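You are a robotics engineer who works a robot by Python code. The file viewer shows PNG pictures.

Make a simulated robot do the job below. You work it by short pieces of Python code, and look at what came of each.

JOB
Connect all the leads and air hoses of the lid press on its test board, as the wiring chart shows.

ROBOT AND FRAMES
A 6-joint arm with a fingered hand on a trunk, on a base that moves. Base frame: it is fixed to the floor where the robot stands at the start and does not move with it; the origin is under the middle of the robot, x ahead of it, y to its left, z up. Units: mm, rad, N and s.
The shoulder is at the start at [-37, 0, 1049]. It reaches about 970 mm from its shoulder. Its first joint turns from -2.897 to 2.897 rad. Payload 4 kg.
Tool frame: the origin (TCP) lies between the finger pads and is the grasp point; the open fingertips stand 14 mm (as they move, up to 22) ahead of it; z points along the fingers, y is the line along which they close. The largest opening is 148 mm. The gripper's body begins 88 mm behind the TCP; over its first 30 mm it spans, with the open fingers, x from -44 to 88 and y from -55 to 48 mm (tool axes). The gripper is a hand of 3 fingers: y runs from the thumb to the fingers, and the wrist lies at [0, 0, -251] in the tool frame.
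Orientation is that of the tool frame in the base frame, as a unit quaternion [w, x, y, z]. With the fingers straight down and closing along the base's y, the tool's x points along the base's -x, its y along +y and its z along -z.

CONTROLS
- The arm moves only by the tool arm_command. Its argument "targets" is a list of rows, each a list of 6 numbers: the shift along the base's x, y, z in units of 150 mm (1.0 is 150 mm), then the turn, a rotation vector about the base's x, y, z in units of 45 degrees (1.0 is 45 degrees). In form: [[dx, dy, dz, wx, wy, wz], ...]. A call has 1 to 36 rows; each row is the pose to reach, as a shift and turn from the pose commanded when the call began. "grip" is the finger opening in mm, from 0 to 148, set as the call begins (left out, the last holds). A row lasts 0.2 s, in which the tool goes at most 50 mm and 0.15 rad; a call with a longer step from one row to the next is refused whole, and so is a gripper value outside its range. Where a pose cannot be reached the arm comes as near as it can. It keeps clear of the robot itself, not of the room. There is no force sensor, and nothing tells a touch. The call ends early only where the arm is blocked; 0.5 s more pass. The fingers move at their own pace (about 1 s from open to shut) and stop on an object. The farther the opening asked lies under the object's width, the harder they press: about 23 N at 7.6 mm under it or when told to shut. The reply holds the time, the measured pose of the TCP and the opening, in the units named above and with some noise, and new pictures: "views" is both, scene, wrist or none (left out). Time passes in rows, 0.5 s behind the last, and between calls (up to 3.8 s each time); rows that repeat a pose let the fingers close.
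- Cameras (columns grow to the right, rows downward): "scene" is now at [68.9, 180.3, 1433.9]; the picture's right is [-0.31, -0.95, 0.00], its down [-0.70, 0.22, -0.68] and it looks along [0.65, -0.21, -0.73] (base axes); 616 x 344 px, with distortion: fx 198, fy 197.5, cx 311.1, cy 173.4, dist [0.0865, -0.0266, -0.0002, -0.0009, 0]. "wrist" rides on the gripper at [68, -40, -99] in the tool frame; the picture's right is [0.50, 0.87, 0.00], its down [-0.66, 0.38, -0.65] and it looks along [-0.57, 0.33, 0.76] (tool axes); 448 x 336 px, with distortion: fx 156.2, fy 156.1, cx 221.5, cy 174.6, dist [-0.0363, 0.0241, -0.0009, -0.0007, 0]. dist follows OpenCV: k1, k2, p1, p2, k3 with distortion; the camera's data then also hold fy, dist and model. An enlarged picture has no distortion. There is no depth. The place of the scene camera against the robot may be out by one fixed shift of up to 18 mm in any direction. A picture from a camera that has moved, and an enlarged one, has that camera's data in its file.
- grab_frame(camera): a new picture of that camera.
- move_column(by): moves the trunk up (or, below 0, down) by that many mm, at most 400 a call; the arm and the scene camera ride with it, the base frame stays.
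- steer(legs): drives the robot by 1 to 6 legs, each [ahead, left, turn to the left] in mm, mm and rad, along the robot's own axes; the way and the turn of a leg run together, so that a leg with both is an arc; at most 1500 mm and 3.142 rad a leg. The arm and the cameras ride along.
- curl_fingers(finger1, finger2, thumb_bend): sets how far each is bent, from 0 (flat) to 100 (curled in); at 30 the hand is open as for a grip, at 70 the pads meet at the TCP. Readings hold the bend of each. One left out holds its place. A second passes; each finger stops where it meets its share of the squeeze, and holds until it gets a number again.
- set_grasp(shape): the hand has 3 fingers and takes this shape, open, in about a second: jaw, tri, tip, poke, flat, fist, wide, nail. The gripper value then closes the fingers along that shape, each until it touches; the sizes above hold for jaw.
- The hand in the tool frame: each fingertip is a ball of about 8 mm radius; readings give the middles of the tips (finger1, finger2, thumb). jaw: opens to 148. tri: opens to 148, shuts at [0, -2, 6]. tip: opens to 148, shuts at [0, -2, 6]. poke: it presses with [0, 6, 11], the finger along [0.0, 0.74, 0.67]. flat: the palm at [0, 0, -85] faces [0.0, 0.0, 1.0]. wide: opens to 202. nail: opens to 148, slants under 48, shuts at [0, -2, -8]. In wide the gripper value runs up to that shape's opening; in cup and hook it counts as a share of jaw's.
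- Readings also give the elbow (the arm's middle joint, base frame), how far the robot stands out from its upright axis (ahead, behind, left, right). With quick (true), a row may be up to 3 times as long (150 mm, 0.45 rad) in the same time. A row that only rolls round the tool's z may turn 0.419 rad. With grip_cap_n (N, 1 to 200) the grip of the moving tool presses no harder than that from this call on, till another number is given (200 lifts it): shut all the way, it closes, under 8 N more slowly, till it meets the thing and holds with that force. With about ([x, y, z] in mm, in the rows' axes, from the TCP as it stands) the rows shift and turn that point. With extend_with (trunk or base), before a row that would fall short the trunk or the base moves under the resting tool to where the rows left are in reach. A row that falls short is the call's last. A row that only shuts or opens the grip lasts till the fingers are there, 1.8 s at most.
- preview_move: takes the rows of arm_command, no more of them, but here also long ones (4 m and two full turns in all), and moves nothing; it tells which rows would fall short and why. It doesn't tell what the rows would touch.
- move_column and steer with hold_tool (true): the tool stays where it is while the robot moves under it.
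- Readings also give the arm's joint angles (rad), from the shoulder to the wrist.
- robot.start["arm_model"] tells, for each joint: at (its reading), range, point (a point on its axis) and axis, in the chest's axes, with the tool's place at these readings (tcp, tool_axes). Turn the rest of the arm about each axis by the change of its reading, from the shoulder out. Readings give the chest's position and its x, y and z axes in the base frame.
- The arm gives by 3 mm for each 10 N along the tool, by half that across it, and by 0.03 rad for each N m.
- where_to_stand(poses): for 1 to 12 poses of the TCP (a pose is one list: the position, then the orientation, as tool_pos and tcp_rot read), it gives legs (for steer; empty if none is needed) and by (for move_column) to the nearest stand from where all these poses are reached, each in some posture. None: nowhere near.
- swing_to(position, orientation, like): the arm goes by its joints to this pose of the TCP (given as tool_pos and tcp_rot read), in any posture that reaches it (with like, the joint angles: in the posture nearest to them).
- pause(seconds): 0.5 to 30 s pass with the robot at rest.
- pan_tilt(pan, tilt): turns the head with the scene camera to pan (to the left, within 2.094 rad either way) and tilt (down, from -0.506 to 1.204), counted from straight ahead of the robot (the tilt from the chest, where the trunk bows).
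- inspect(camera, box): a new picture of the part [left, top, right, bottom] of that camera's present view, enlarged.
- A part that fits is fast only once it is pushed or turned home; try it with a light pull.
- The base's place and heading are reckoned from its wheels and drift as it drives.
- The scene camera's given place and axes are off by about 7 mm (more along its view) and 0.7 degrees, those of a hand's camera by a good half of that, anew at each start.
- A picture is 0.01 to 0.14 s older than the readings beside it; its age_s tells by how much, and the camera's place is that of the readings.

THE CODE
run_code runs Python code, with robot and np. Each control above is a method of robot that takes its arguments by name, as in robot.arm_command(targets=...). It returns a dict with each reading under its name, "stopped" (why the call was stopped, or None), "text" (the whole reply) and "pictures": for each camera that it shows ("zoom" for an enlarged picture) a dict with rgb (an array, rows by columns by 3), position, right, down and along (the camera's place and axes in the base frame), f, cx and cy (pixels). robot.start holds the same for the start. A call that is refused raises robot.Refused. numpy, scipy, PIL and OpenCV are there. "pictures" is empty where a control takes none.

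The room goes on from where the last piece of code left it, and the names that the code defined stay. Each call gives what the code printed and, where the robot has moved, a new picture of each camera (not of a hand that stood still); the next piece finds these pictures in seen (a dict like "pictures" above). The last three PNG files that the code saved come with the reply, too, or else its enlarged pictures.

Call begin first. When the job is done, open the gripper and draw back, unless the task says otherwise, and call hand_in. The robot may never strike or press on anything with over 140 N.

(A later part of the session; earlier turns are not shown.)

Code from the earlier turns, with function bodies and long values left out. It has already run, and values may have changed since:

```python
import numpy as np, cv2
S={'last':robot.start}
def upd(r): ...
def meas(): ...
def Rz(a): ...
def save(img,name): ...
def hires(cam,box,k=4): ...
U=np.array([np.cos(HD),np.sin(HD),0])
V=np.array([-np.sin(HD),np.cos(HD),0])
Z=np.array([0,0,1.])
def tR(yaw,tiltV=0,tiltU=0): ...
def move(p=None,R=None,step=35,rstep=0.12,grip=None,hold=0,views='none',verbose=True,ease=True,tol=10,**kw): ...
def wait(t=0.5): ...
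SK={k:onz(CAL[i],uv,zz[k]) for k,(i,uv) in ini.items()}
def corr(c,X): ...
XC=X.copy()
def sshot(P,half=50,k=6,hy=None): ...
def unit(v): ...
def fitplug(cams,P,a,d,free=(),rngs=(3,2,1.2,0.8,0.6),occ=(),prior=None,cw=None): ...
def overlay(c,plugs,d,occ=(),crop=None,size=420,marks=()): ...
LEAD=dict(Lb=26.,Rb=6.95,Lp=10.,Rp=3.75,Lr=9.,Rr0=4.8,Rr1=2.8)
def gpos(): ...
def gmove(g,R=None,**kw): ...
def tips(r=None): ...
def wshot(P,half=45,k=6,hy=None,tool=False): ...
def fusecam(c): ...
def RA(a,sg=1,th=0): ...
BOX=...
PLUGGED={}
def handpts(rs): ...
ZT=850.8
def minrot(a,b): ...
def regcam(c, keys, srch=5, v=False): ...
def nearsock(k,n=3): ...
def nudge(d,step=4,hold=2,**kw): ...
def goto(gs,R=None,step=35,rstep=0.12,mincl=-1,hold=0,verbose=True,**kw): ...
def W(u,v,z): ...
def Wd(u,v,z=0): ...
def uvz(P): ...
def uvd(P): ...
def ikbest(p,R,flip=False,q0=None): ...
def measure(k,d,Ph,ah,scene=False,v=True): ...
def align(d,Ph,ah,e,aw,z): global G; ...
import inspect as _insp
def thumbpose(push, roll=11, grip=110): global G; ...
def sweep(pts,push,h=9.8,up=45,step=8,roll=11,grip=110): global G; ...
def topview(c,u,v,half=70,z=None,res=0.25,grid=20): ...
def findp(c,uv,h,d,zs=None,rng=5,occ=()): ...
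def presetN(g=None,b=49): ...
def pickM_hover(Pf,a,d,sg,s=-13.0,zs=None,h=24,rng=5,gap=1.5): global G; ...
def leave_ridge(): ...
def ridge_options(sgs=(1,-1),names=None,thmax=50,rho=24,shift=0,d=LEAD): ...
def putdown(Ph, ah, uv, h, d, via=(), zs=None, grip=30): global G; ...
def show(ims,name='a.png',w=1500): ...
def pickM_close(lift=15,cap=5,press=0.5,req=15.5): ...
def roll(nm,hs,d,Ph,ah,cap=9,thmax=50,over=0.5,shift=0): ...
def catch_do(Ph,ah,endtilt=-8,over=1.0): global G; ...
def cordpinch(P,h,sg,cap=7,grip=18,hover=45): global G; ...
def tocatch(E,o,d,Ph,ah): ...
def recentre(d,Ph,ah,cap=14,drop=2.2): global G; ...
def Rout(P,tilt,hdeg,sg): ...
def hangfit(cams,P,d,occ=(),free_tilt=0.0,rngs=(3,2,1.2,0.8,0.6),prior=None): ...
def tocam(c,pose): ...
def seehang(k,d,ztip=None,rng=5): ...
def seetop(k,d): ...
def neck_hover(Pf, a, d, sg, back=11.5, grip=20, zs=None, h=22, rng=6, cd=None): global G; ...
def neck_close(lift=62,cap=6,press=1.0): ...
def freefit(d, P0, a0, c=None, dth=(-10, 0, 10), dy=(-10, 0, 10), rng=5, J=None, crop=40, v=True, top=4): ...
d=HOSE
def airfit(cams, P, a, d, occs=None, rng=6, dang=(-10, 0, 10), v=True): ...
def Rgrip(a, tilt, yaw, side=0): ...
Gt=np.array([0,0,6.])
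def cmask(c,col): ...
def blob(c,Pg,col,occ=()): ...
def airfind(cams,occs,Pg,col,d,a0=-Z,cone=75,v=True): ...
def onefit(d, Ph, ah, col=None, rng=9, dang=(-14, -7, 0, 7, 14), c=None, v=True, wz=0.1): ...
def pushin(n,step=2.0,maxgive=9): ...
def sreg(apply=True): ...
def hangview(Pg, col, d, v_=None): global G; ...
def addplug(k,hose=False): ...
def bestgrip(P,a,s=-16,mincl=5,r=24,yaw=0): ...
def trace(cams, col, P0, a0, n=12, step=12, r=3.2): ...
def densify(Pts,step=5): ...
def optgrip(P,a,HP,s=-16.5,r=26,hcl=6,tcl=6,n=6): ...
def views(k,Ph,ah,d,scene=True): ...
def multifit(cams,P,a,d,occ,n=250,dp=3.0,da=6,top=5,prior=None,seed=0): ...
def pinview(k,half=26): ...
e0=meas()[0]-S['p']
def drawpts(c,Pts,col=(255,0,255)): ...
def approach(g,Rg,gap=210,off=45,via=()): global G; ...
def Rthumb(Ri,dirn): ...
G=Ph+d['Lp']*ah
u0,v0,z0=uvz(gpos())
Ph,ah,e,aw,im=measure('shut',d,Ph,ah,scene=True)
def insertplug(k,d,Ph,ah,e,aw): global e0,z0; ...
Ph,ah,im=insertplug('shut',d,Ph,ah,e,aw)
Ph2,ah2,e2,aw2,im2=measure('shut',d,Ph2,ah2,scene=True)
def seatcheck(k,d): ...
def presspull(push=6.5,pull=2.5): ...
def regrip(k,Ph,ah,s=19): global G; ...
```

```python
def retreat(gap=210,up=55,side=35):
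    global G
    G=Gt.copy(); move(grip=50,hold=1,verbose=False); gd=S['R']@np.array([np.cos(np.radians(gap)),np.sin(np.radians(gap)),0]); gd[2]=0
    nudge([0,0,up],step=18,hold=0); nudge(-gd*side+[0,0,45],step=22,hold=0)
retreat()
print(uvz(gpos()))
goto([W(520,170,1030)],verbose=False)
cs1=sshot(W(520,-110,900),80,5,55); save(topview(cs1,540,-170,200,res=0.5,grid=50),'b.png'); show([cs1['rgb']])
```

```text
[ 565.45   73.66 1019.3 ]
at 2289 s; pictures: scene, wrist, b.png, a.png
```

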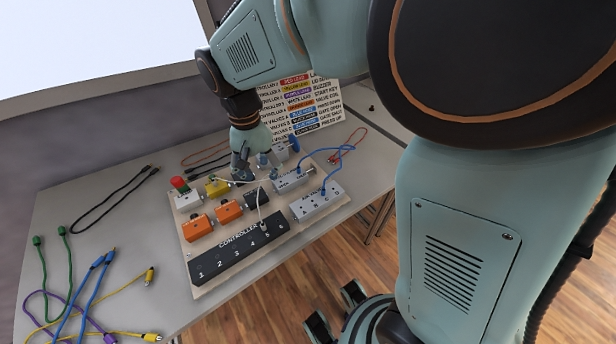

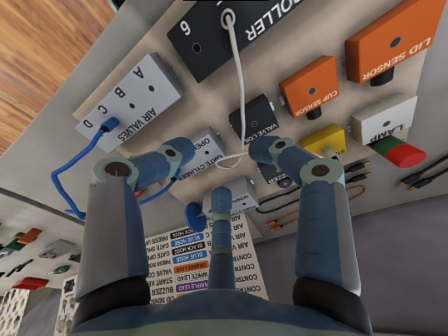

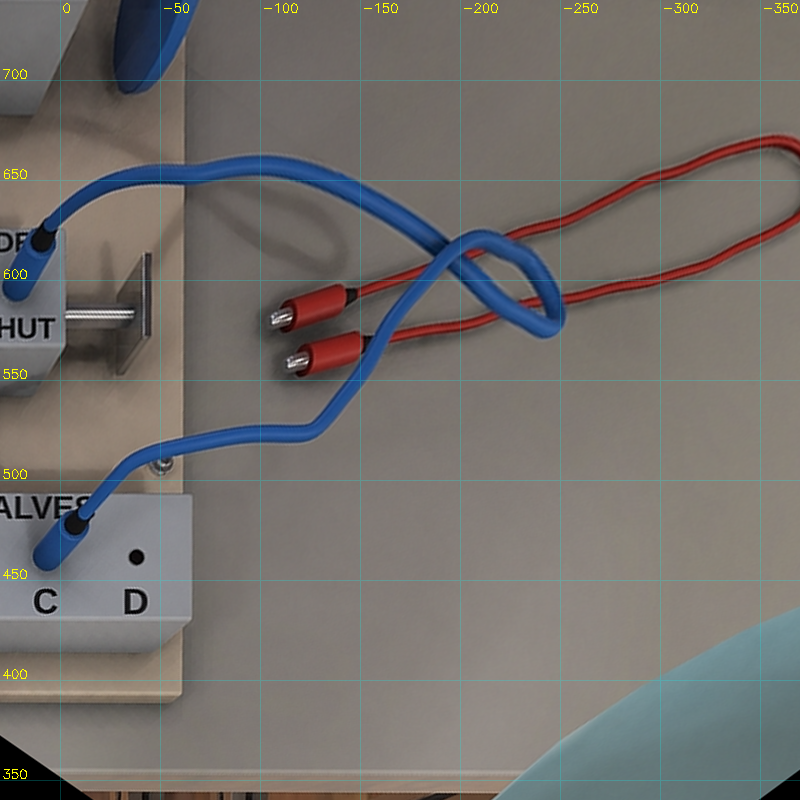

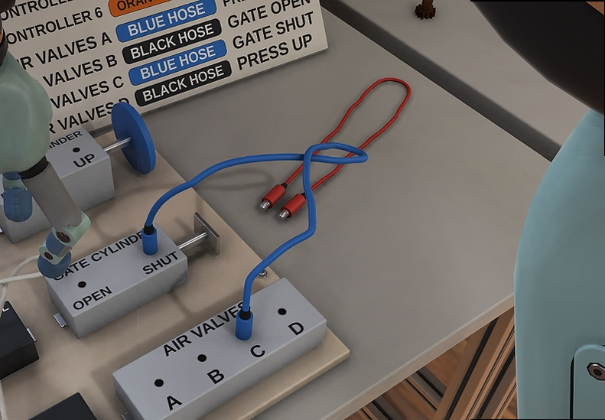

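```python
goto([W(480,60,1075)],tR(-135),verbose=True)
c1=fusecam(wshot(W(510,-80,960),110,3,80)); cs1=sshot(W(520,-110,920),70,5,50)
H1=trace([c1,cs1],'blue',SK['C']+[0,0,35],Z,n=20,step=13); H2=trace([c1,cs1],'blue',SK['shut']+[0,0,35],unit(Z-0.4*V),n=20,step=13)
show([drawpts(c1,np.r_[H1,H2]),drawpts(cs1,np.r_[H1,H2])])
```

```text
at [ 480.   60. 1075.] err [-1.6  -0.37  0.1 ] grip 52.3 q [ 0.13 -0.09  0.    1.84  0.03  1.21  0.39]
[440.  24. 947.] 5.0 | [443.  20. 959.] 4.8 | [444.  11. 968.] 5.1 | [444.  -1. 973.] 5.0 | [444. -13. 979.] 4.8 | [443. -26. 981.] 4.5 | [441. -38. 984.] 4.6 | [449. -48. 987.] 3.4 | [459. -54. 993.] 4.7 | [ 464.  -51. 1004.] -2.1 | [ 468.  -52. 1017.] -3.6 | [ 474.  -57. 1027.] -3.0 | [ 472.  -64. 1038.] -4.2 | [ 462.  -67. 1045.] -4.2 | [ 450.  -68. 1051.] -3.7 | [ 439.  -67. 1058.] -4.0 | [ 427.  -63. 1062.] -2.8 | [ 421.  -56. 1070.] -2.8 | [ 414.  -48. 1079.] -2.8 | [ 408.  -41. 1087.] -2.8 | 
[559.  38. 948.] 4.9 | [555.  35. 959.] 5.0 | [550.  36. 971.] 2.4 | [547.  43. 982.] -3.1 | [544.  50. 993.] -3.5 | [ 540.   54. 1004.] -3.6 | [ 536.   59. 1015.] -3.8 | [ 532.   65. 1026.] -4.0 | [ 528.   70. 1038.] -4.1 | [ 525.   76. 1049.] -4.2 | [ 521.   83. 1059.] -4.4 | [ 518.   92. 1068.] -4.3 | [ 511.  101. 1075.] -3.0 | [ 508.  105. 1086.] -3.4 | [ 504.  110. 1098.] -3.6 | [ 501.  114. 1110.] -4.0 | [ 497.  118. 1122.] -4.2 | [ 494.  122. 1133.] -4.8 | [ 490.  127. 1145.] -4.9 | [ 487.  131. 1157.] -5.3 | 
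    cl=min(clearance(p_-R_@Gt,R_,(grip/2+8,)*3,skip=('table',))[0] for p_ in P); print('cl',cl,end=''); assert cl[0]>0
    G=np.zeros(3); goto([np.r_[S['p'][:2],zt],np.r_[(P[0]-R_@Gt)[:2],zt]],R_,verbose=False); G=Gt
    gmove(P[0]+[0,0,14],step=18,verbose=False); gmove(P[0],step=6,hold=1,verbose=False); print('\n down',meas()[0]-S['p'])
    for p_ in P[1:]: gmove(p_,step=step,verbose=False)
    print(' end',meas()[0]-S['p']); gmove(P[-1]-unit(P[-1]-P[-2])*4+[0,0,up],step=14,hold=1,verbose=False)
at 2292 s; pictures: scene, wrist, a.png
```

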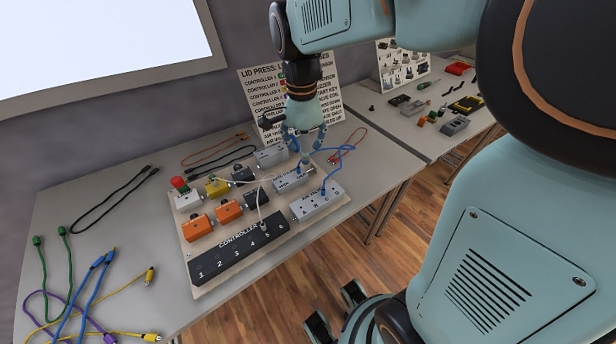

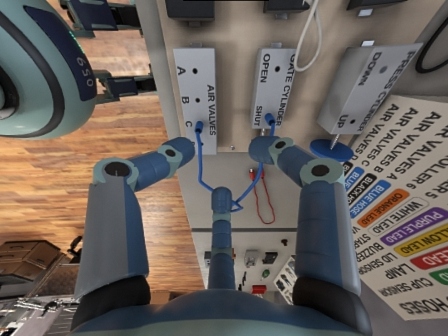

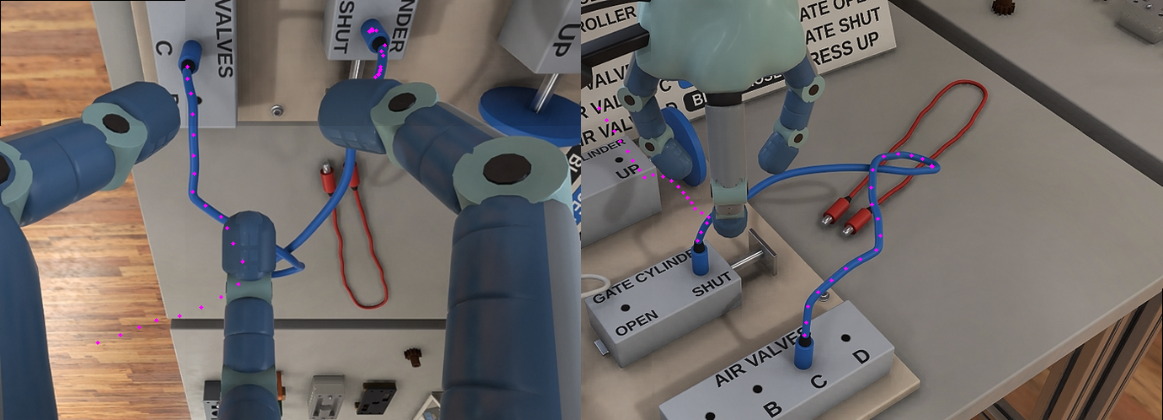

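```python
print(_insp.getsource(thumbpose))
G=Gt.copy()
goto([W(520,-60,1090),W(590,-270,1060),W(590,-280,990)],tR(-100),verbose=True)
sweep([(609,-250),(490,-280)],(-1,-0.25))
G=Gt.copy(); goto([W(430,-330,1000)],verbose=False)
cs1=sshot(W(540,-200,860),70,5,50); save(topview(cs1,520,-220,180,res=0.5,grid=50),'b.png')
```

```text
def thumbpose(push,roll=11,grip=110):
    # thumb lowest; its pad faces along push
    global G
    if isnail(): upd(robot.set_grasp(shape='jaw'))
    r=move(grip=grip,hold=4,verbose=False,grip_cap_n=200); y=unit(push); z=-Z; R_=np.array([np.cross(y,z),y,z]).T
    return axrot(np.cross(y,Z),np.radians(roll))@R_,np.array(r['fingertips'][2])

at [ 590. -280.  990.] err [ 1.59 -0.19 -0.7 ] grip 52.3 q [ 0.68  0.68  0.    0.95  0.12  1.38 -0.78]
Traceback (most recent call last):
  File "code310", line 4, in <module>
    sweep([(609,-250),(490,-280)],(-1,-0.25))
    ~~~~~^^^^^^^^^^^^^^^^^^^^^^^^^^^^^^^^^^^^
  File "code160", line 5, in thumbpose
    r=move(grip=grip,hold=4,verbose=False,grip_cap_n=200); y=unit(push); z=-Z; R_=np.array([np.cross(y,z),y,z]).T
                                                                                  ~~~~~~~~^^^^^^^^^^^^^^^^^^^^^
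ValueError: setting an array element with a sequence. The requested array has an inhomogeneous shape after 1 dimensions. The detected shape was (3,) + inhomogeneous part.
at 2301 s; pictures: scene, wrist
```

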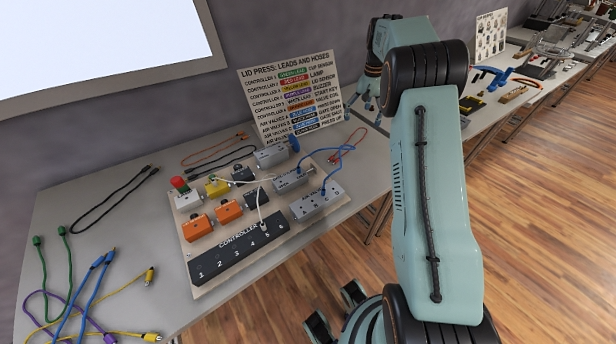

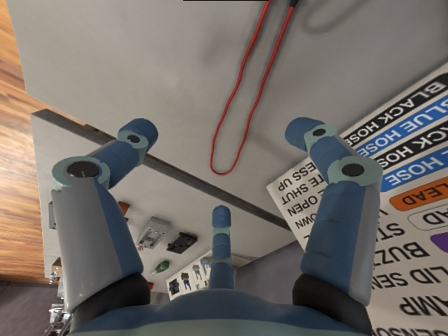

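```python
sweep([(610,-255),(495,-285)],Wd(-1,-0.25,0))
G=Gt.copy(); goto([W(400,-340,960)],verbose=False)
cs1=sshot(W(540,-200,860),70,5,50); save(topview(cs1,520,-220,180,res=0.5,grid=50),'b.png')
```

```text
cl (21.1, 'legR', 'f2')
 down [ 1.71  0.62 -1.02]
 end [0.46 0.52 0.18]
at 2319 s; pictures: scene, wrist, b.png
```

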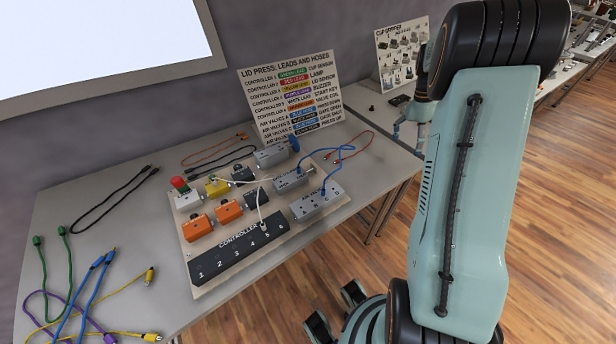

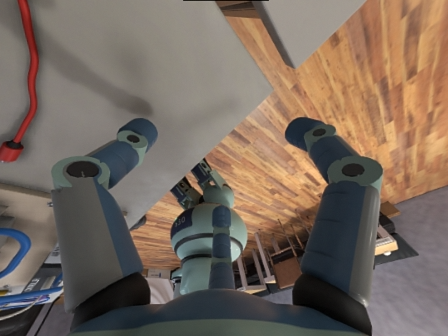

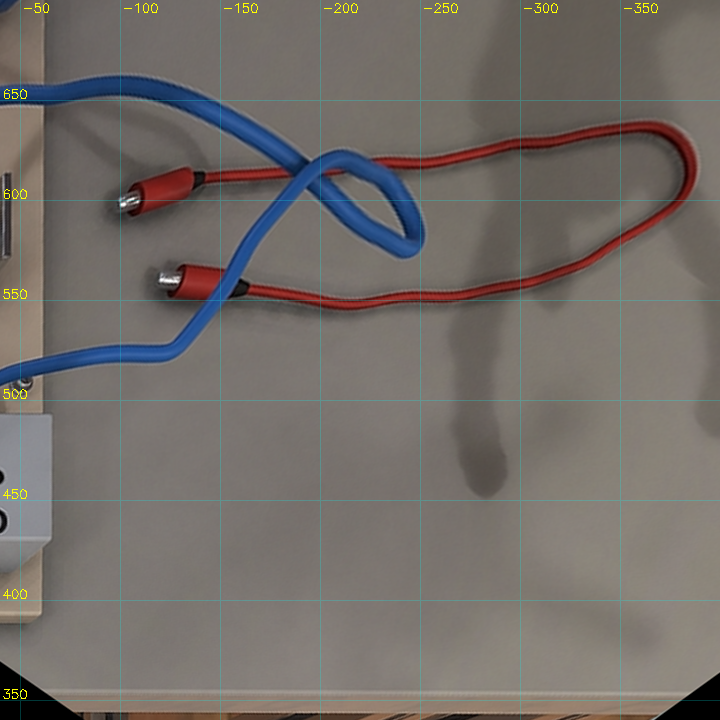

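```python
sweep([(575,-245),(470,-320)],Wd(-1,-0.7,0),h=8.0)
G=Gt.copy(); goto([W(400,-370,960)],verbose=False)
cs1=sshot(W(540,-220,860),70,5,50); save(topview(cs1,520,-240,180,res=0.5,grid=50),'b.png')
```

```text
cl (19.4, 'legR', 'f2')
 down [ 0.61 -0.11  0.28]
 end [1.69 0.25 0.18]
at 2333 s; pictures: scene, wrist, b.png
```

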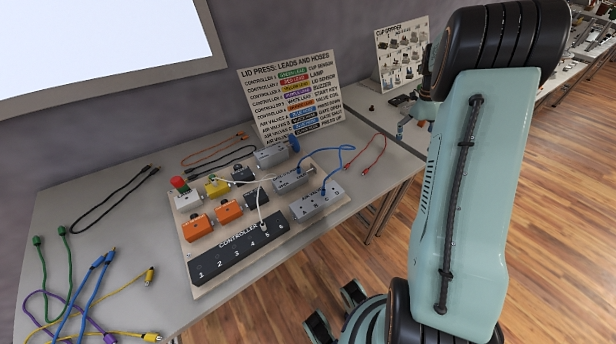

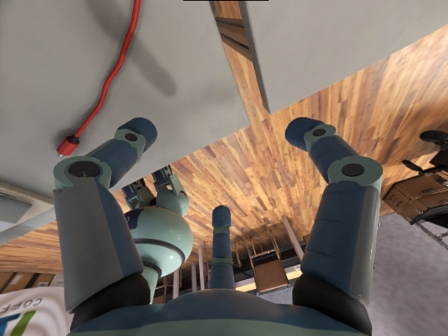

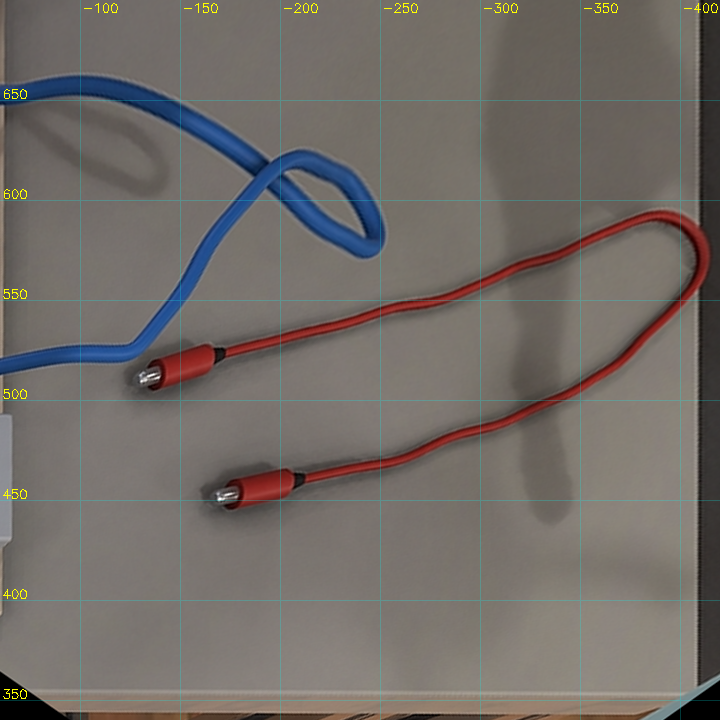

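```python
d=LEAD
P,a=findp(cs1,(452,-177),(-0.25,0.97),d)
for sg in (1,-1):
    for nm,p,R_ in [('pick',P+[0,0,10],RA(a,sg)),('lay',W(355,-230,860),RA(-U,sg))]:
        q,e,m=ikbest(p,R_); print(sg,nm,'%.3f %.2f'%(e,m),q.round(2))
G=Gt.copy(); goto([W(430,-260,950)],RA(a,-1),verbose=False)
presetN(11,b=53)
im=pickM_hover(P,a,d,-1,s=-13,gap=1.0); show([im])
```

```text
plug [ 452.96 -176.13  857.55] [-0.22  0.98  0.  ] [(79, 61)] score 7.3
1 pick 0.000 0.65 [ 0.66  0.37  0.    1.91  0.17  0.72 -1.01]
1 lay 0.000 0.35 [ 0.9   0.35  0.    2.04  0.23  0.65 -2.66]
-1 pick 0.000 0.65 [0.66 0.37 0.   1.91 0.17 0.72 2.13]
-1 lay 0.000 0.53 [0.9  0.35 0.   2.04 0.23 0.65 0.49]
preset [[12.1, 6.8, -8.3], [-12.3, 6.1, -8.5], [-0.1, -28.2, -1.2]]
plug [ 450.72 -177.09  857.65] [-0.21  0.98  0.  ] [(79, 66)] score 7.0
hover corr [-2.83 -1.13  0.  ] zerr 0.5 clear [(20.8, 'apron', 'f1'), (22.3, 'legR', 'f1')]
at 2346 s; pictures: scene, wrist, a.png
```

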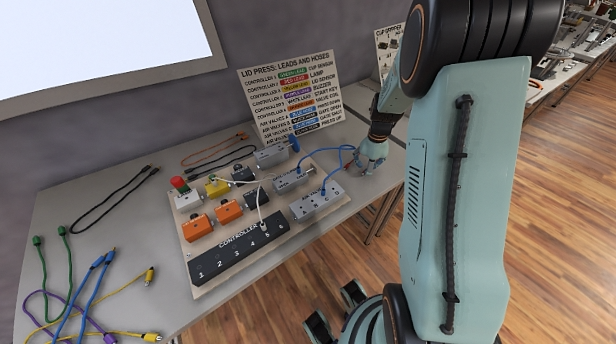

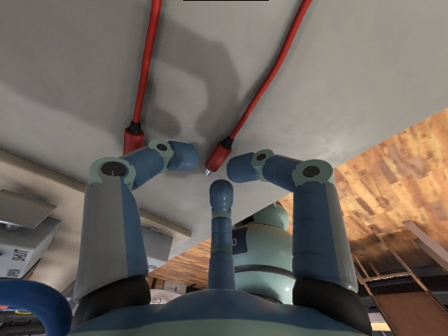

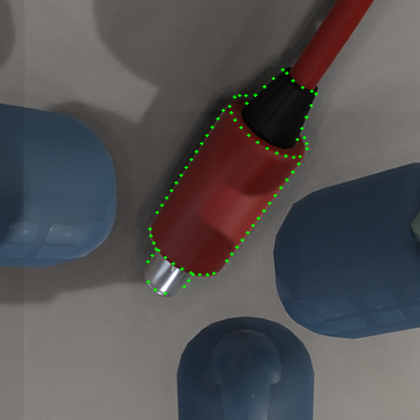

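```python
Ph,ah,im,c=pickM_close(lift=15)
G=Ph-13*ah
goto([W(440,-190,872),W(410,-215,872)],RA(unit(-U+0.4*V),-1),step=18,verbose=False)
goto([W(330,-225,872),W(300,-225,868)],RA(-U,-1),step=18,hold=1)
cs1=sshot(W(460,-250,860),75,4,55); show([im,cs1['rgb']])
```

```text
down [[12.1, 6.8, -8.3], [-12.3, 6.1, -8.5], [0.0, -29.4, -4.7]] [-0.    0.44 -1.1 ]
stage1 [[9.3, 7.1, -9.4], [-10.1, 7.7, -10.7], [0.2, -17.7, -8.8]] 15.9
shut [[9.3, 6.5, -9.8], [-10.1, 7.7, -10.7], [0.2, -17.7, -8.8]] [ 1.7   0.18 -0.6 ] tip h [8.2 9.1 7.2]
up [[9.3, 6.5, -9.8], [-9.1, 6.6, -9.1], [-0.2, -19.2, -7.7]]
P [-17.2  -4.9  -4.5] a [-0.99 -0.02 -0.1 ] th -6 s [-26.1  -7.9 -16.2] perp [-7.9 -5.4 -4.9] D [13.3 12.5 15.5] in [12.1  6.6 -5.1] [(42, 39)] sc 5.0
at [ 300. -225.  868.] err [-1.26  0.53 -1.07] grip 15.5 q [1.   0.3  0.   2.14 0.26 0.62 0.37]
at 2357 s; pictures: scene, wrist, a.png
```

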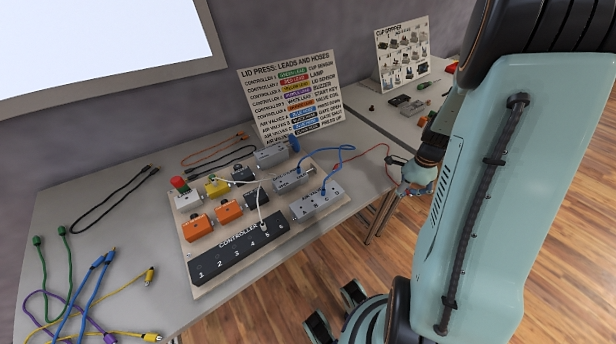

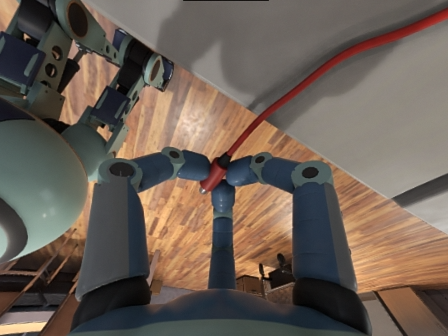

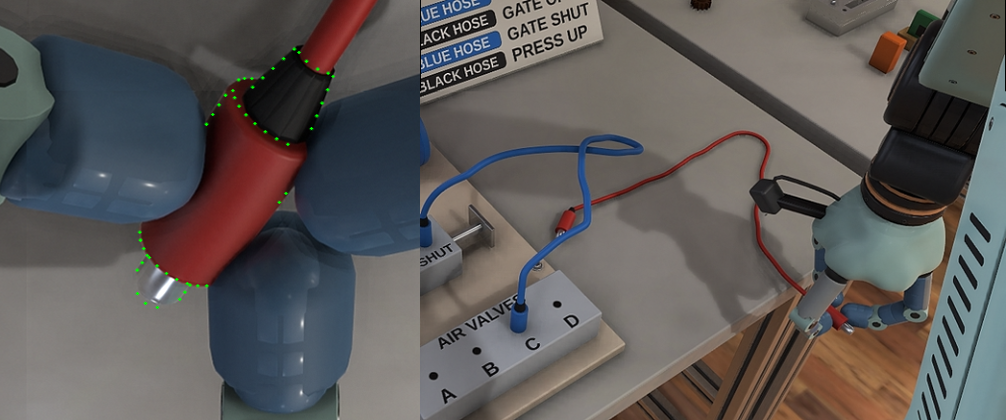

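```python
P,a=putdown(Ph,ah,(346,-225),(-1,0),d,grip=34)
G=Gt.copy(); gmove(W(395,-235,910),step=20,verbose=False)
upd(robot.set_grasp(shape='jaw')); move(grip=30,hold=3,verbose=False)
gmove(W(435,-240,900),step=20,hold=2,verbose=False)
c1=fusecam(wshot(W(420,-240,853),80,4,60)); save(topview(c1,430,-245,100,z=ZT+2.3,res=0.3,grid=20),'b.png')
```

```text
at 2371 s; pictures: scene, wrist, b.png
```

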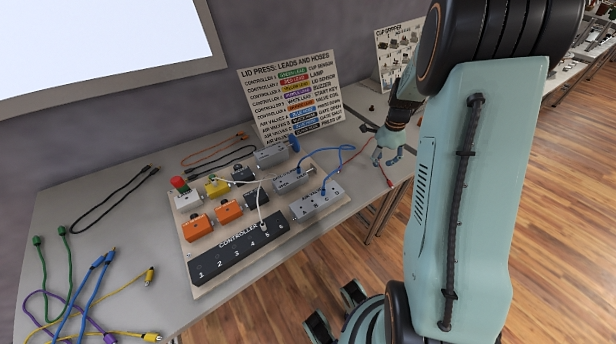

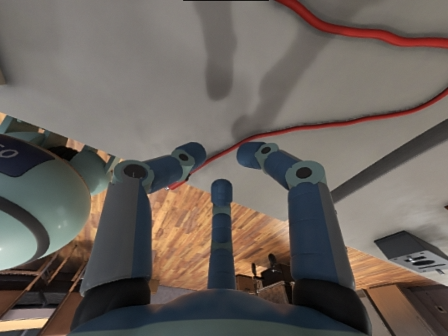

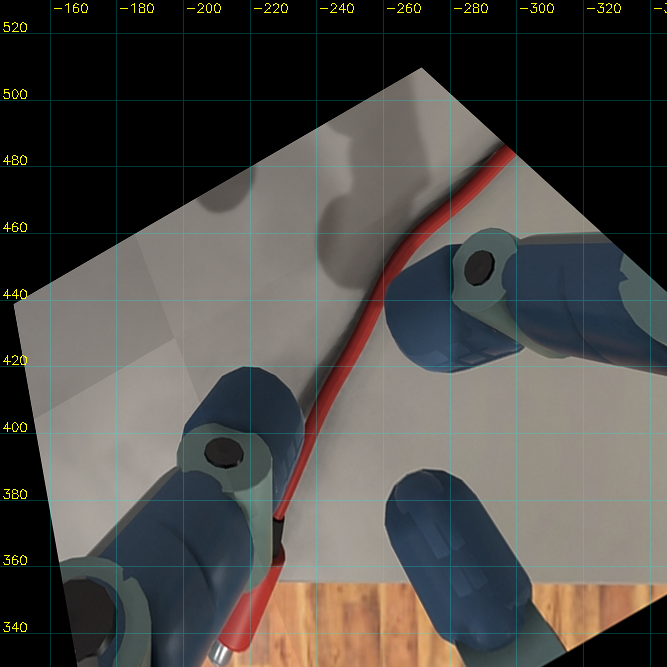

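```python
hd=unit(Wd(-0.91,0.41,0)); G=np.array([0,-3.5,6.]); move(grip=24,hold=2,verbose=False)
gmove(W(434,-255,ZT+22),RA(hd,-1),step=12,verbose=False); gmove(W(434,-255,ZT+8.2),step=5,hold=1); 
r=move(grip=6,hold=4,verbose=False); print(r['fingertips'],r['grip_width'],meas()[0]-S['p'])
gmove(W(374,-240,ZT+8.2),RA(unit(-U+0.2*V),-1),step=8,hold=1)
r=move(grip=16,hold=5,verbose=False); print(r['fingertips'])
cs1=sshot(W(430,-220,850),75,4,55); cw1=robot.grab_frame(camera='wrist')['pictures']['wrist']; show([cs1['rgb']])
```

```text
at [ 353.6 -358.3  866.4] err [1.47 0.84 1.4 ] rerr [ 0.  0. -0.] grip 23.1 t 2375.3
[[8.4, 4.2, 5.9], [-10.1, 5.8, 5.6], [-0.1, -11.5, 5.5]] 6.3 [1.47 0.84 1.6 ]
at [ 298.1 -330.3  864.7] err [-0.45 -0.44 -0.3 ] rerr [-0.   -0.   -0.01] grip 6.4 t 2380.1
[[13.9, 9.4, 6.1], [-13.0, 7.6, 6.1], [-0.3, -16.1, 6.0]]
at 2382 s; pictures: scene, wrist, a.png
```

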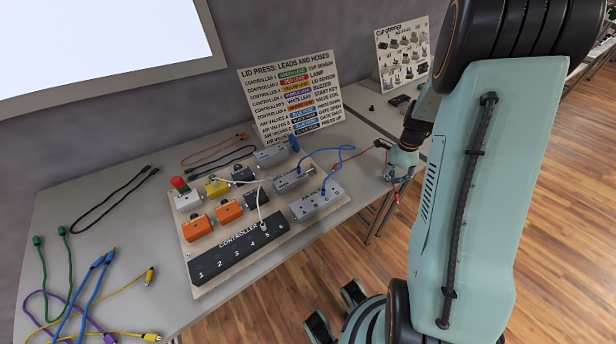

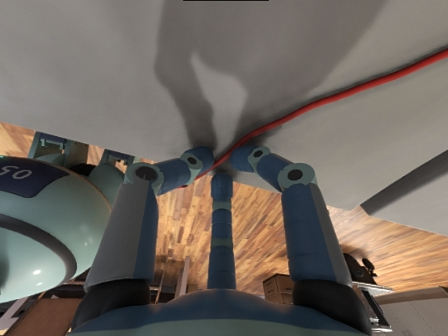

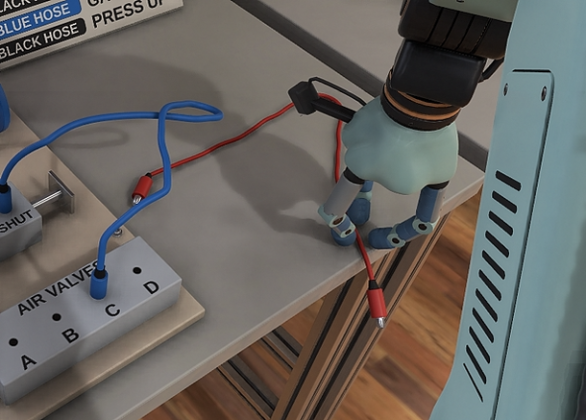

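```python
def feed(u1,v1,u0,v0):
    hd=unit(Wd(u0-u1,v0-v1,0))
    move(grip=22,hold=1,verbose=False); gmove(W(u1,v1,ZT+8.6),RA(hd,-1),step=10,hold=0,verbose=False); gmove(W(u1,v1,ZT+7.4),hold=1,verbose=False)
    r=move(grip=5,hold=4,verbose=False); print(r['fingertips'],r['grip_width'],meas()[0]-S['p'])
    gmove(W(u0,v0,ZT+7.6),step=8,hold=1,verbose=False); r=move(grip=18,hold=8,verbose=False)
feed(434,-262,372,-243)
cs1=sshot(W(430,-220,850),75,4,55); wait(2); cs2=sshot(W(430,-220,850),75,4,55); show([cs1['rgb'],cs2['rgb']])
```

```text
[[7.3, 4.3, 4.3], [-7.4, 4.2, 2.8], [-0.7, -8.1, 4.4]] 8.3 [-0.22 -0.63  0.3 ]
at 2396 s; pictures: scene, wrist, a.png
```

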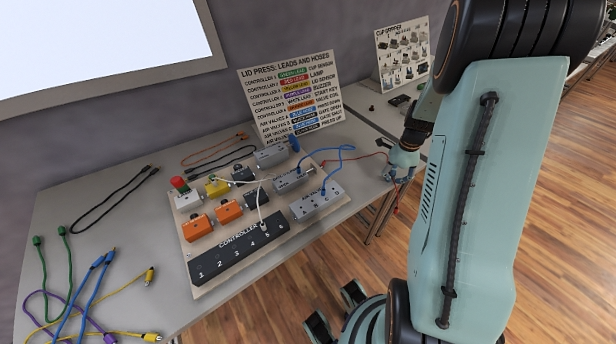

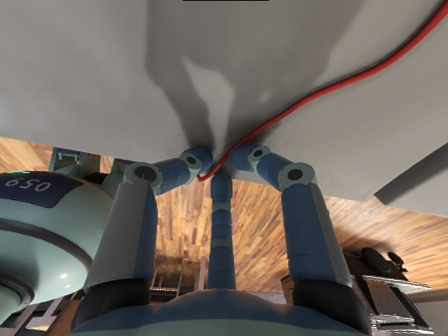

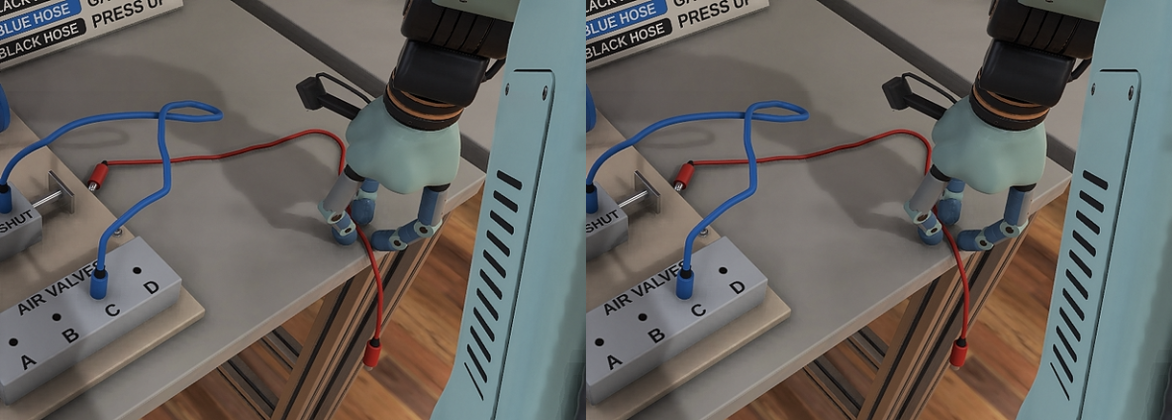

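```python
move(grip=24,hold=3,verbose=False); nudge([0,0,1.0]+U*15,hold=2)
cs1=sshot(W(430,-220,830),75,4,55); z1=hires('wrist',[170,110,300,210],4); wait(5); cs2=sshot(W(430,-220,830),75,4,55); show([cs1['rgb'],cs2['rgb'],z1['rgb']])
```

```text
at 2404 s; pictures: scene, wrist, a.png
```

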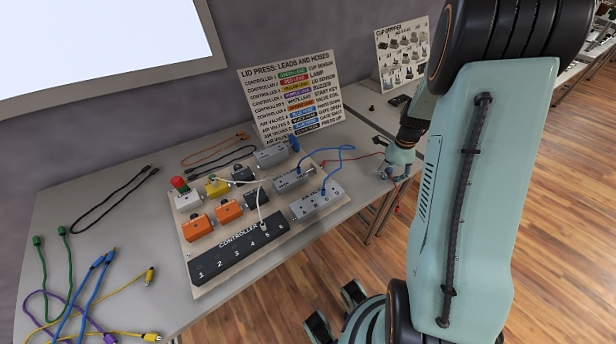

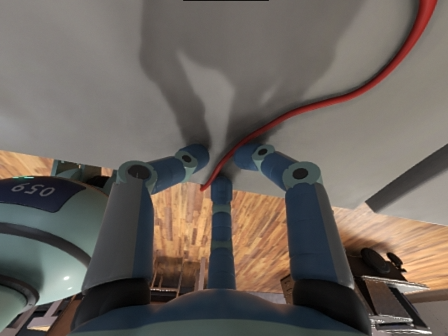

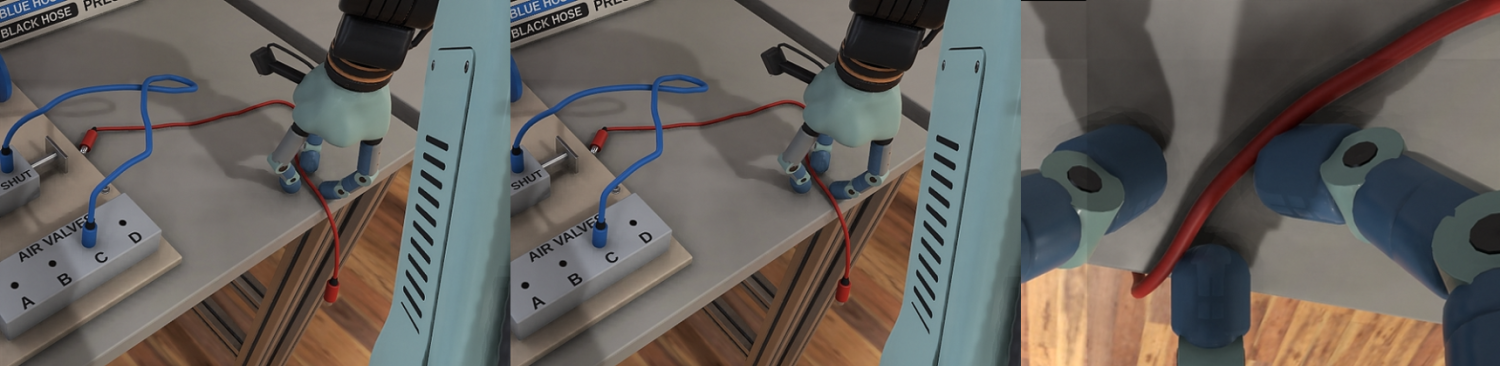

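```python
ims=[]
for i in range(3):
    nudge(S['R'][:,1]*5+[0,0,0],hold=4); ims.append(hires('wrist',[160,100,310,210],3)['rgb'])
cs2=sshot(W(430,-220,830),75,4,55); show(ims+[cs2['rgb']])
```

```text
at 2411 s; pictures: scene, wrist, a.png
```

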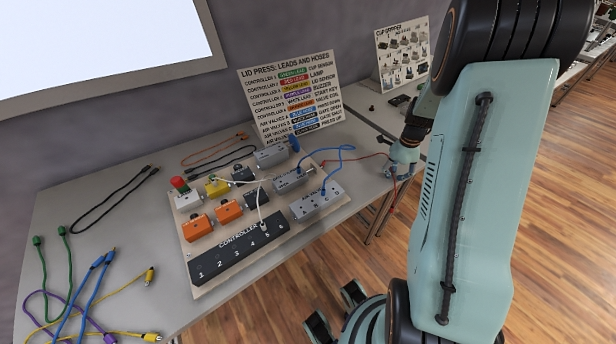

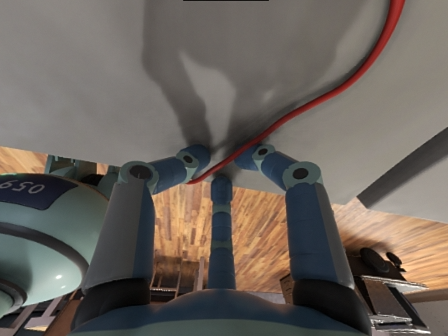

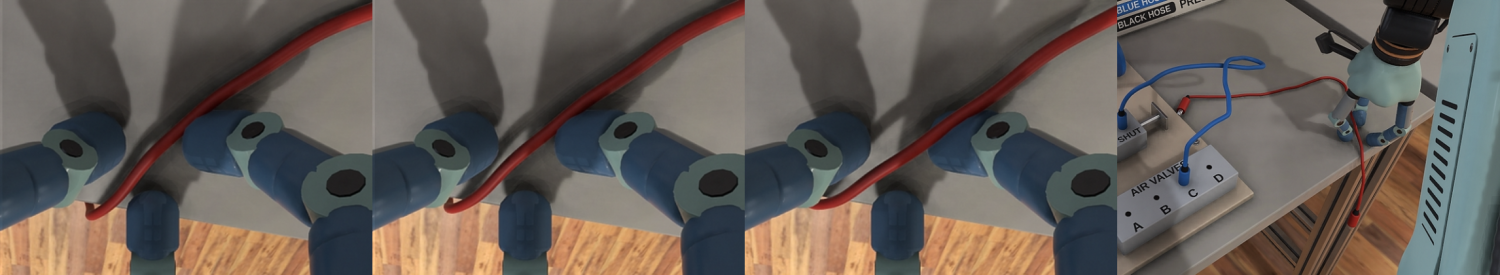

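```python
ims=[]; print(uvd(S['R'][:,0]),uvz(gpos()))
gmove(gpos()+S['R'][:,1]*3,Rz(np.radians(-18))@S['R'],step=5,rstep=0.06,hold=4,verbose=False); ims.append(hires('wrist',[160,100,310,210],3)['rgb'])
for i in range(2):
    nudge(S['R'][:,1]*4+[0,0,0],hold=4); ims.append(hires('wrist',[160,100,310,210],3)['rgb'])
cs2=sshot(W(430,-220,830),75,4,55); show(ims+[cs2['rgb']]);print(uvd(S['R'][:,0]))
```

```text
[ 0.96 -0.29  0.  ] [ 382.6  -257.34  859.4 ]
[ 0.82 -0.57  0.  ]
at 2419 s; pictures: scene, wrist, a.png
```

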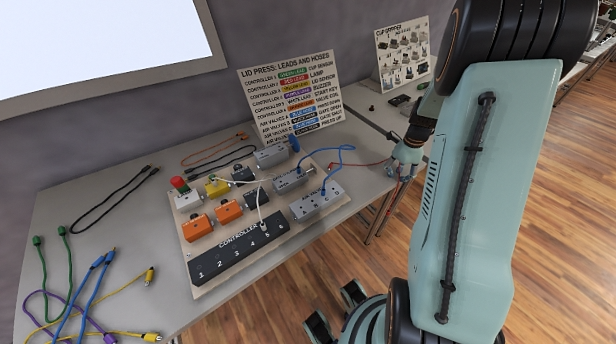

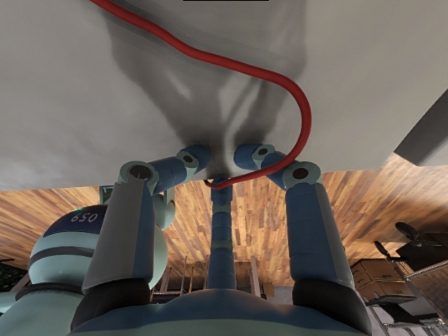

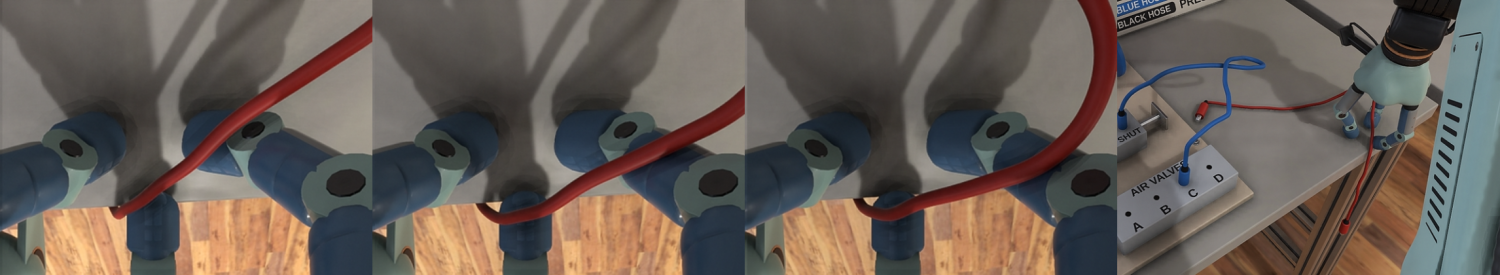

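```python
r=move(grip=7,hold=4,verbose=False); print(r['fingertips'])
gmove(W(410,-280,ZT+14),step=8,verbose=False)
gmove(W(500,-285,ZT+22),step=10,hold=1,verbose=False)
cs2=sshot(W(430,-220,830),75,4,55); show([cs2['rgb']])
```

```text
[[10.2, 5.5, 5.8], [-8.9, 5.8, 5.6], [0.5, -12.5, 5.8]]
at 2429 s; pictures: scene, wrist, a.png
```

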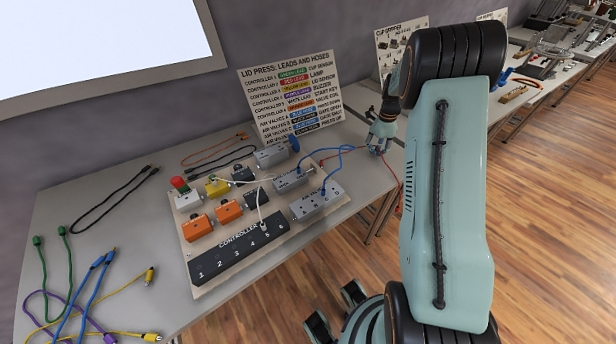

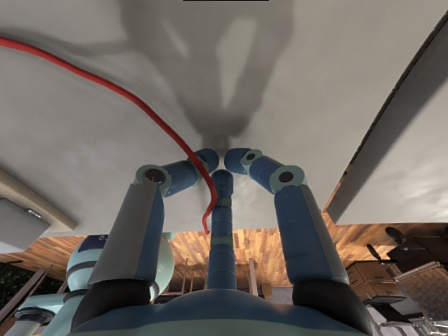

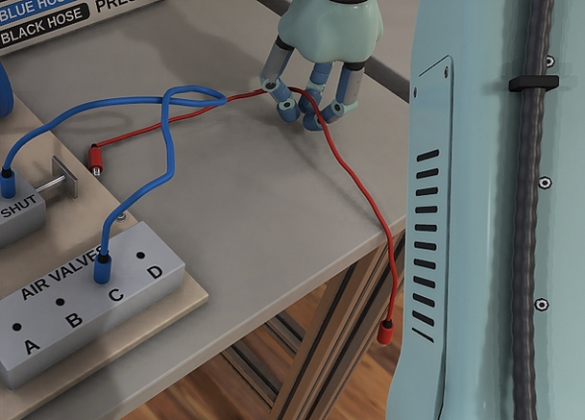

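```python
def bestair(P,a,HP=None,s=-15,r=(19,19,19),tcl=3,hcl=3,ts=(0,8,14,20,25,30,35,40,45),daz=15,dyaw=10,need=6,reach=True,n=5,v=True):
    g=P+s*a; H=handpts(r); C=np.array([h[0] for h in H])-Gt; Rr=np.array([h[1] for h in H]); res=[]
    b1=unit(np.cross(a,V if abs(a@V)<0.9 else U)); b2=np.cross(a,b1); B=np.array([tuple(b) for b in list(BOX.values())+list(PLUGGED.values())],float); gu=uvz(g)
    B=B[np.hypot(np.maximum(0,np.maximum(B[:,0]-gu[0],gu[0]-B[:,1])),np.maximum(0,np.maximum(B[:,2]-gu[1],gu[1]-B[:,3])))<300]; M=np.array([U,V,Z]); HD_=None if HP is None else densify(HP,8)-g
    for t in ts:
        for az in (np.arange(0,360,daz) if t else [0]):
            z=np.cos(np.radians(t))*a+np.sin(np.radians(t))*(np.cos(np.radians(az))*b1+np.sin(np.radians(az))*b2)
            if z[2]>-0.25: continue
            y=unit(np.cross(z,np.cross(U+0.01*V,z))); R0_=np.array([np.cross(y,z),y,z]).T
            for yaw in range(-180,180,dyaw):
                R_=R0_@Rz(np.radians(yaw)); Cw=C@R_.T; Q=Cw@M.T+gu
                dd=np.maximum(0,np.maximum(B[None,:,[0,2,5]]-Q[:,None],Q[:,None]-B[None,:,[1,3,4]])); cl=(np.linalg.norm(dd,axis=2)-Rr[:,None]).min()
                if cl<tcl: continue
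                h_=99 if HD_ is None else (np.linalg.norm(HD_[:,None]-Cw[None],axis=2)-Rr[None]).min()-3
                if h_<hcl: continue
                at=R_.T@a; res.append((t,round(float(cl),1),round(float(h_),1),round(float(np.degrees(np.arctan2(-at[1],-at[0])))),R_))
        if len(res)>=need: break
    out=[]
    for x in sorted(res,key=lambda x:x[0]-0.5*min(x[1],10)-0.2*min(x[2],10))[:40]:
        q,e,m=ikbest(g-x[-1]@Gt,x[-1]) if reach else (np.zeros(7),0,1)
        if e<2e-3 and m>0.1:
            out.append(x)
            if v: print(len(out)-1,'th',90-x[0],'cl',x[1],'cord',x[2],'rear towards',x[3],'z',uvd(x[-1][:,2]).round(2),q.round(2) if reach else '')
        if len(out)>=n: break
    return g,out
for psi in (0,25,45):
    for Lo,pitch in ((35,15),(45,25),(55,33),(65,42)):
        h=Wd(-np.cos(np.radians(psi)),np.sin(np.radians(psi)),0); a_=h*np.cos(np.radians(pitch))-Z*np.sin(np.radians(pitch)); am=np.radians(pitch*0.85)
        P_=W(352,-200,ZT+3)+Lo*(h*np.cos(am)-Z*np.sin(am)); print(psi,Lo,pitch,end=': '); g_,o_=bestair(P_,a_,reach=False,n=1,need=1)
        if not o_: print()
```

```text
0 35 15: 
0 45 25: 
0 55 33: 0 th 45 cl 4.9 cord 99.0 rear towards -149 z [-0.21 -0.   -0.98] 
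0 65 42: 0 th 55 cl 3.3 cord 99.0 rear towards -149 z [-0.22 -0.   -0.97] 
25 35 15: 
25 45 25: 
25 55 33: 0 th 45 cl 3.5 cord 99.0 rear towards -143 z [-0.13  0.25 -0.96] 
25 65 42: 0 th 55 cl 3.9 cord 99.0 rear towards -158 z [-0.13  0.4  -0.91] 
45 35 15: 
45 45 25: 
45 55 33: 
45 65 42: 0 th 50 cl 4.6 cord 99.0 rear towards -166 z [ 0.14  0.68 -0.72]
at 2429 s; pictures: none, as the robot has not moved
```

```python
gmove(W(560,-280,ZT+14),step=10,hold=1,verbose=False)
cs1=sshot(W(450,-220,840),75,4,55)
gmove(W(560,-280,ZT+9),step=5,hold=0,verbose=False)
r=move(grip=50,hold=5,verbose=False)
cs2=sshot(W(450,-220,840),75,4,55); show([cs1['rgb'],cs2['rgb']]); print([uvz(t).round(0) for t in tips()])
```

```text
[array([ 571., -312.,  860.]), array([ 524., -281.,  860.]), array([ 577., -256.,  860.])]
at 2438 s; pictures: scene, wrist, a.png
```

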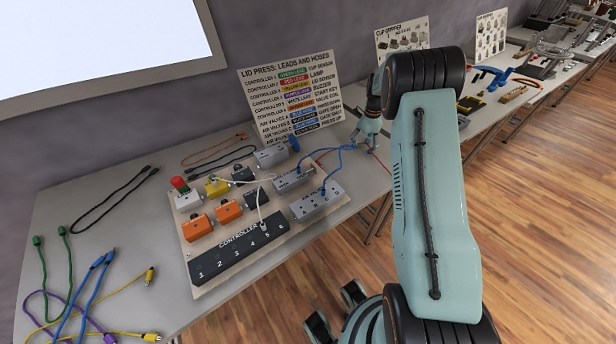

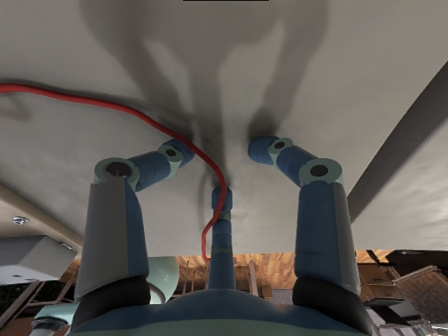

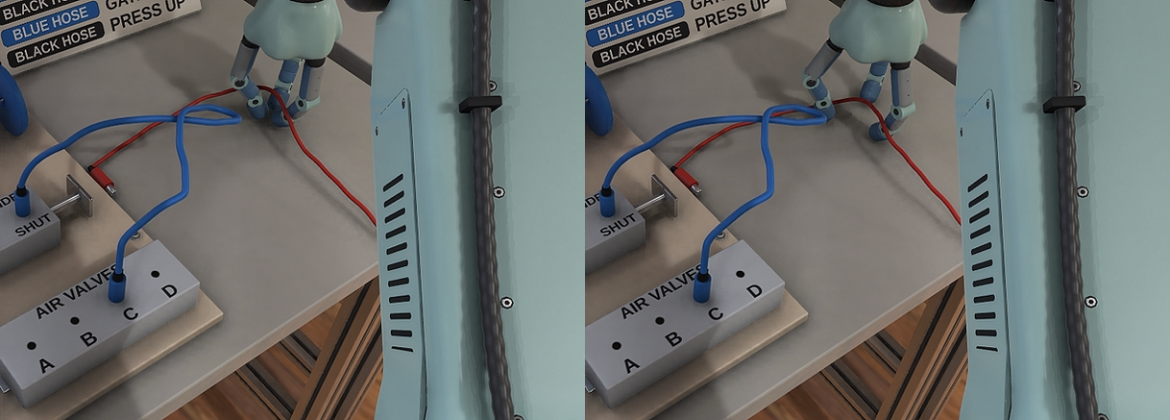

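```python
r=move(grip=7,hold=4,verbose=False)
gmove(W(605,-265,ZT+11),step=10,hold=1,verbose=False)
r=move(grip=44,hold=5,verbose=False)
cs2=sshot(W(450,-220,840),75,4,55); z1=hires('wrist',[150,200,290,300],4); show([cs2['rgb'],z1['rgb']]); print([uvz(t).round(0) for t in tips()])
```

```text
[array([ 615., -294.,  863.]), array([ 573., -264.,  863.]), array([ 621., -242.,  864.])]
at 2445 s; pictures: scene, wrist, a.png
```

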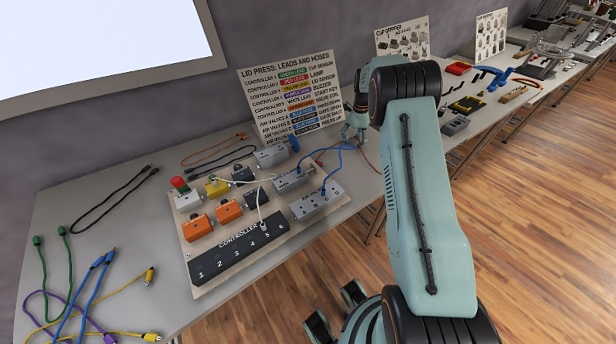

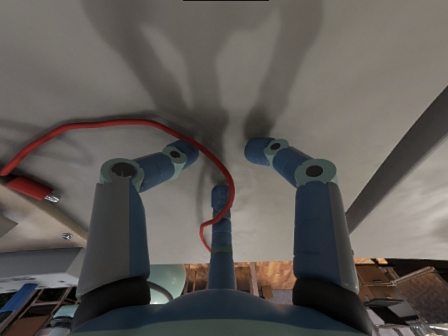

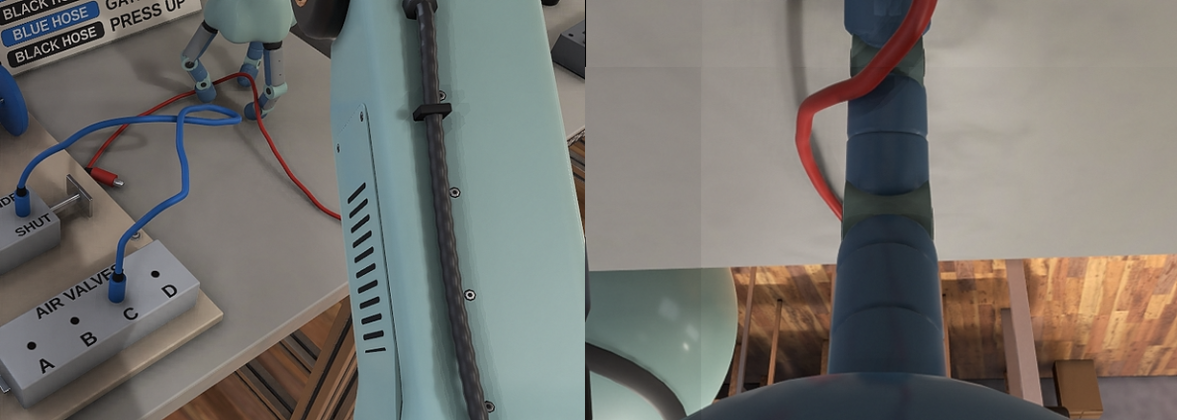

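```python
gmove(gpos()+V*8,Rz(np.radians(-14))@S['R'],step=8,rstep=0.08,hold=3,verbose=False)
c1=fusecam(corr(hires('wrist',[130,190,310,300],4),XC)); show([c1['rgb']]); save(topview(c1,400,-265,110,z=ZT+2.5,res=0.4,grid=20),'b.png')
```

```text
at 2447 s; pictures: scene, wrist, a.png, b.png
```

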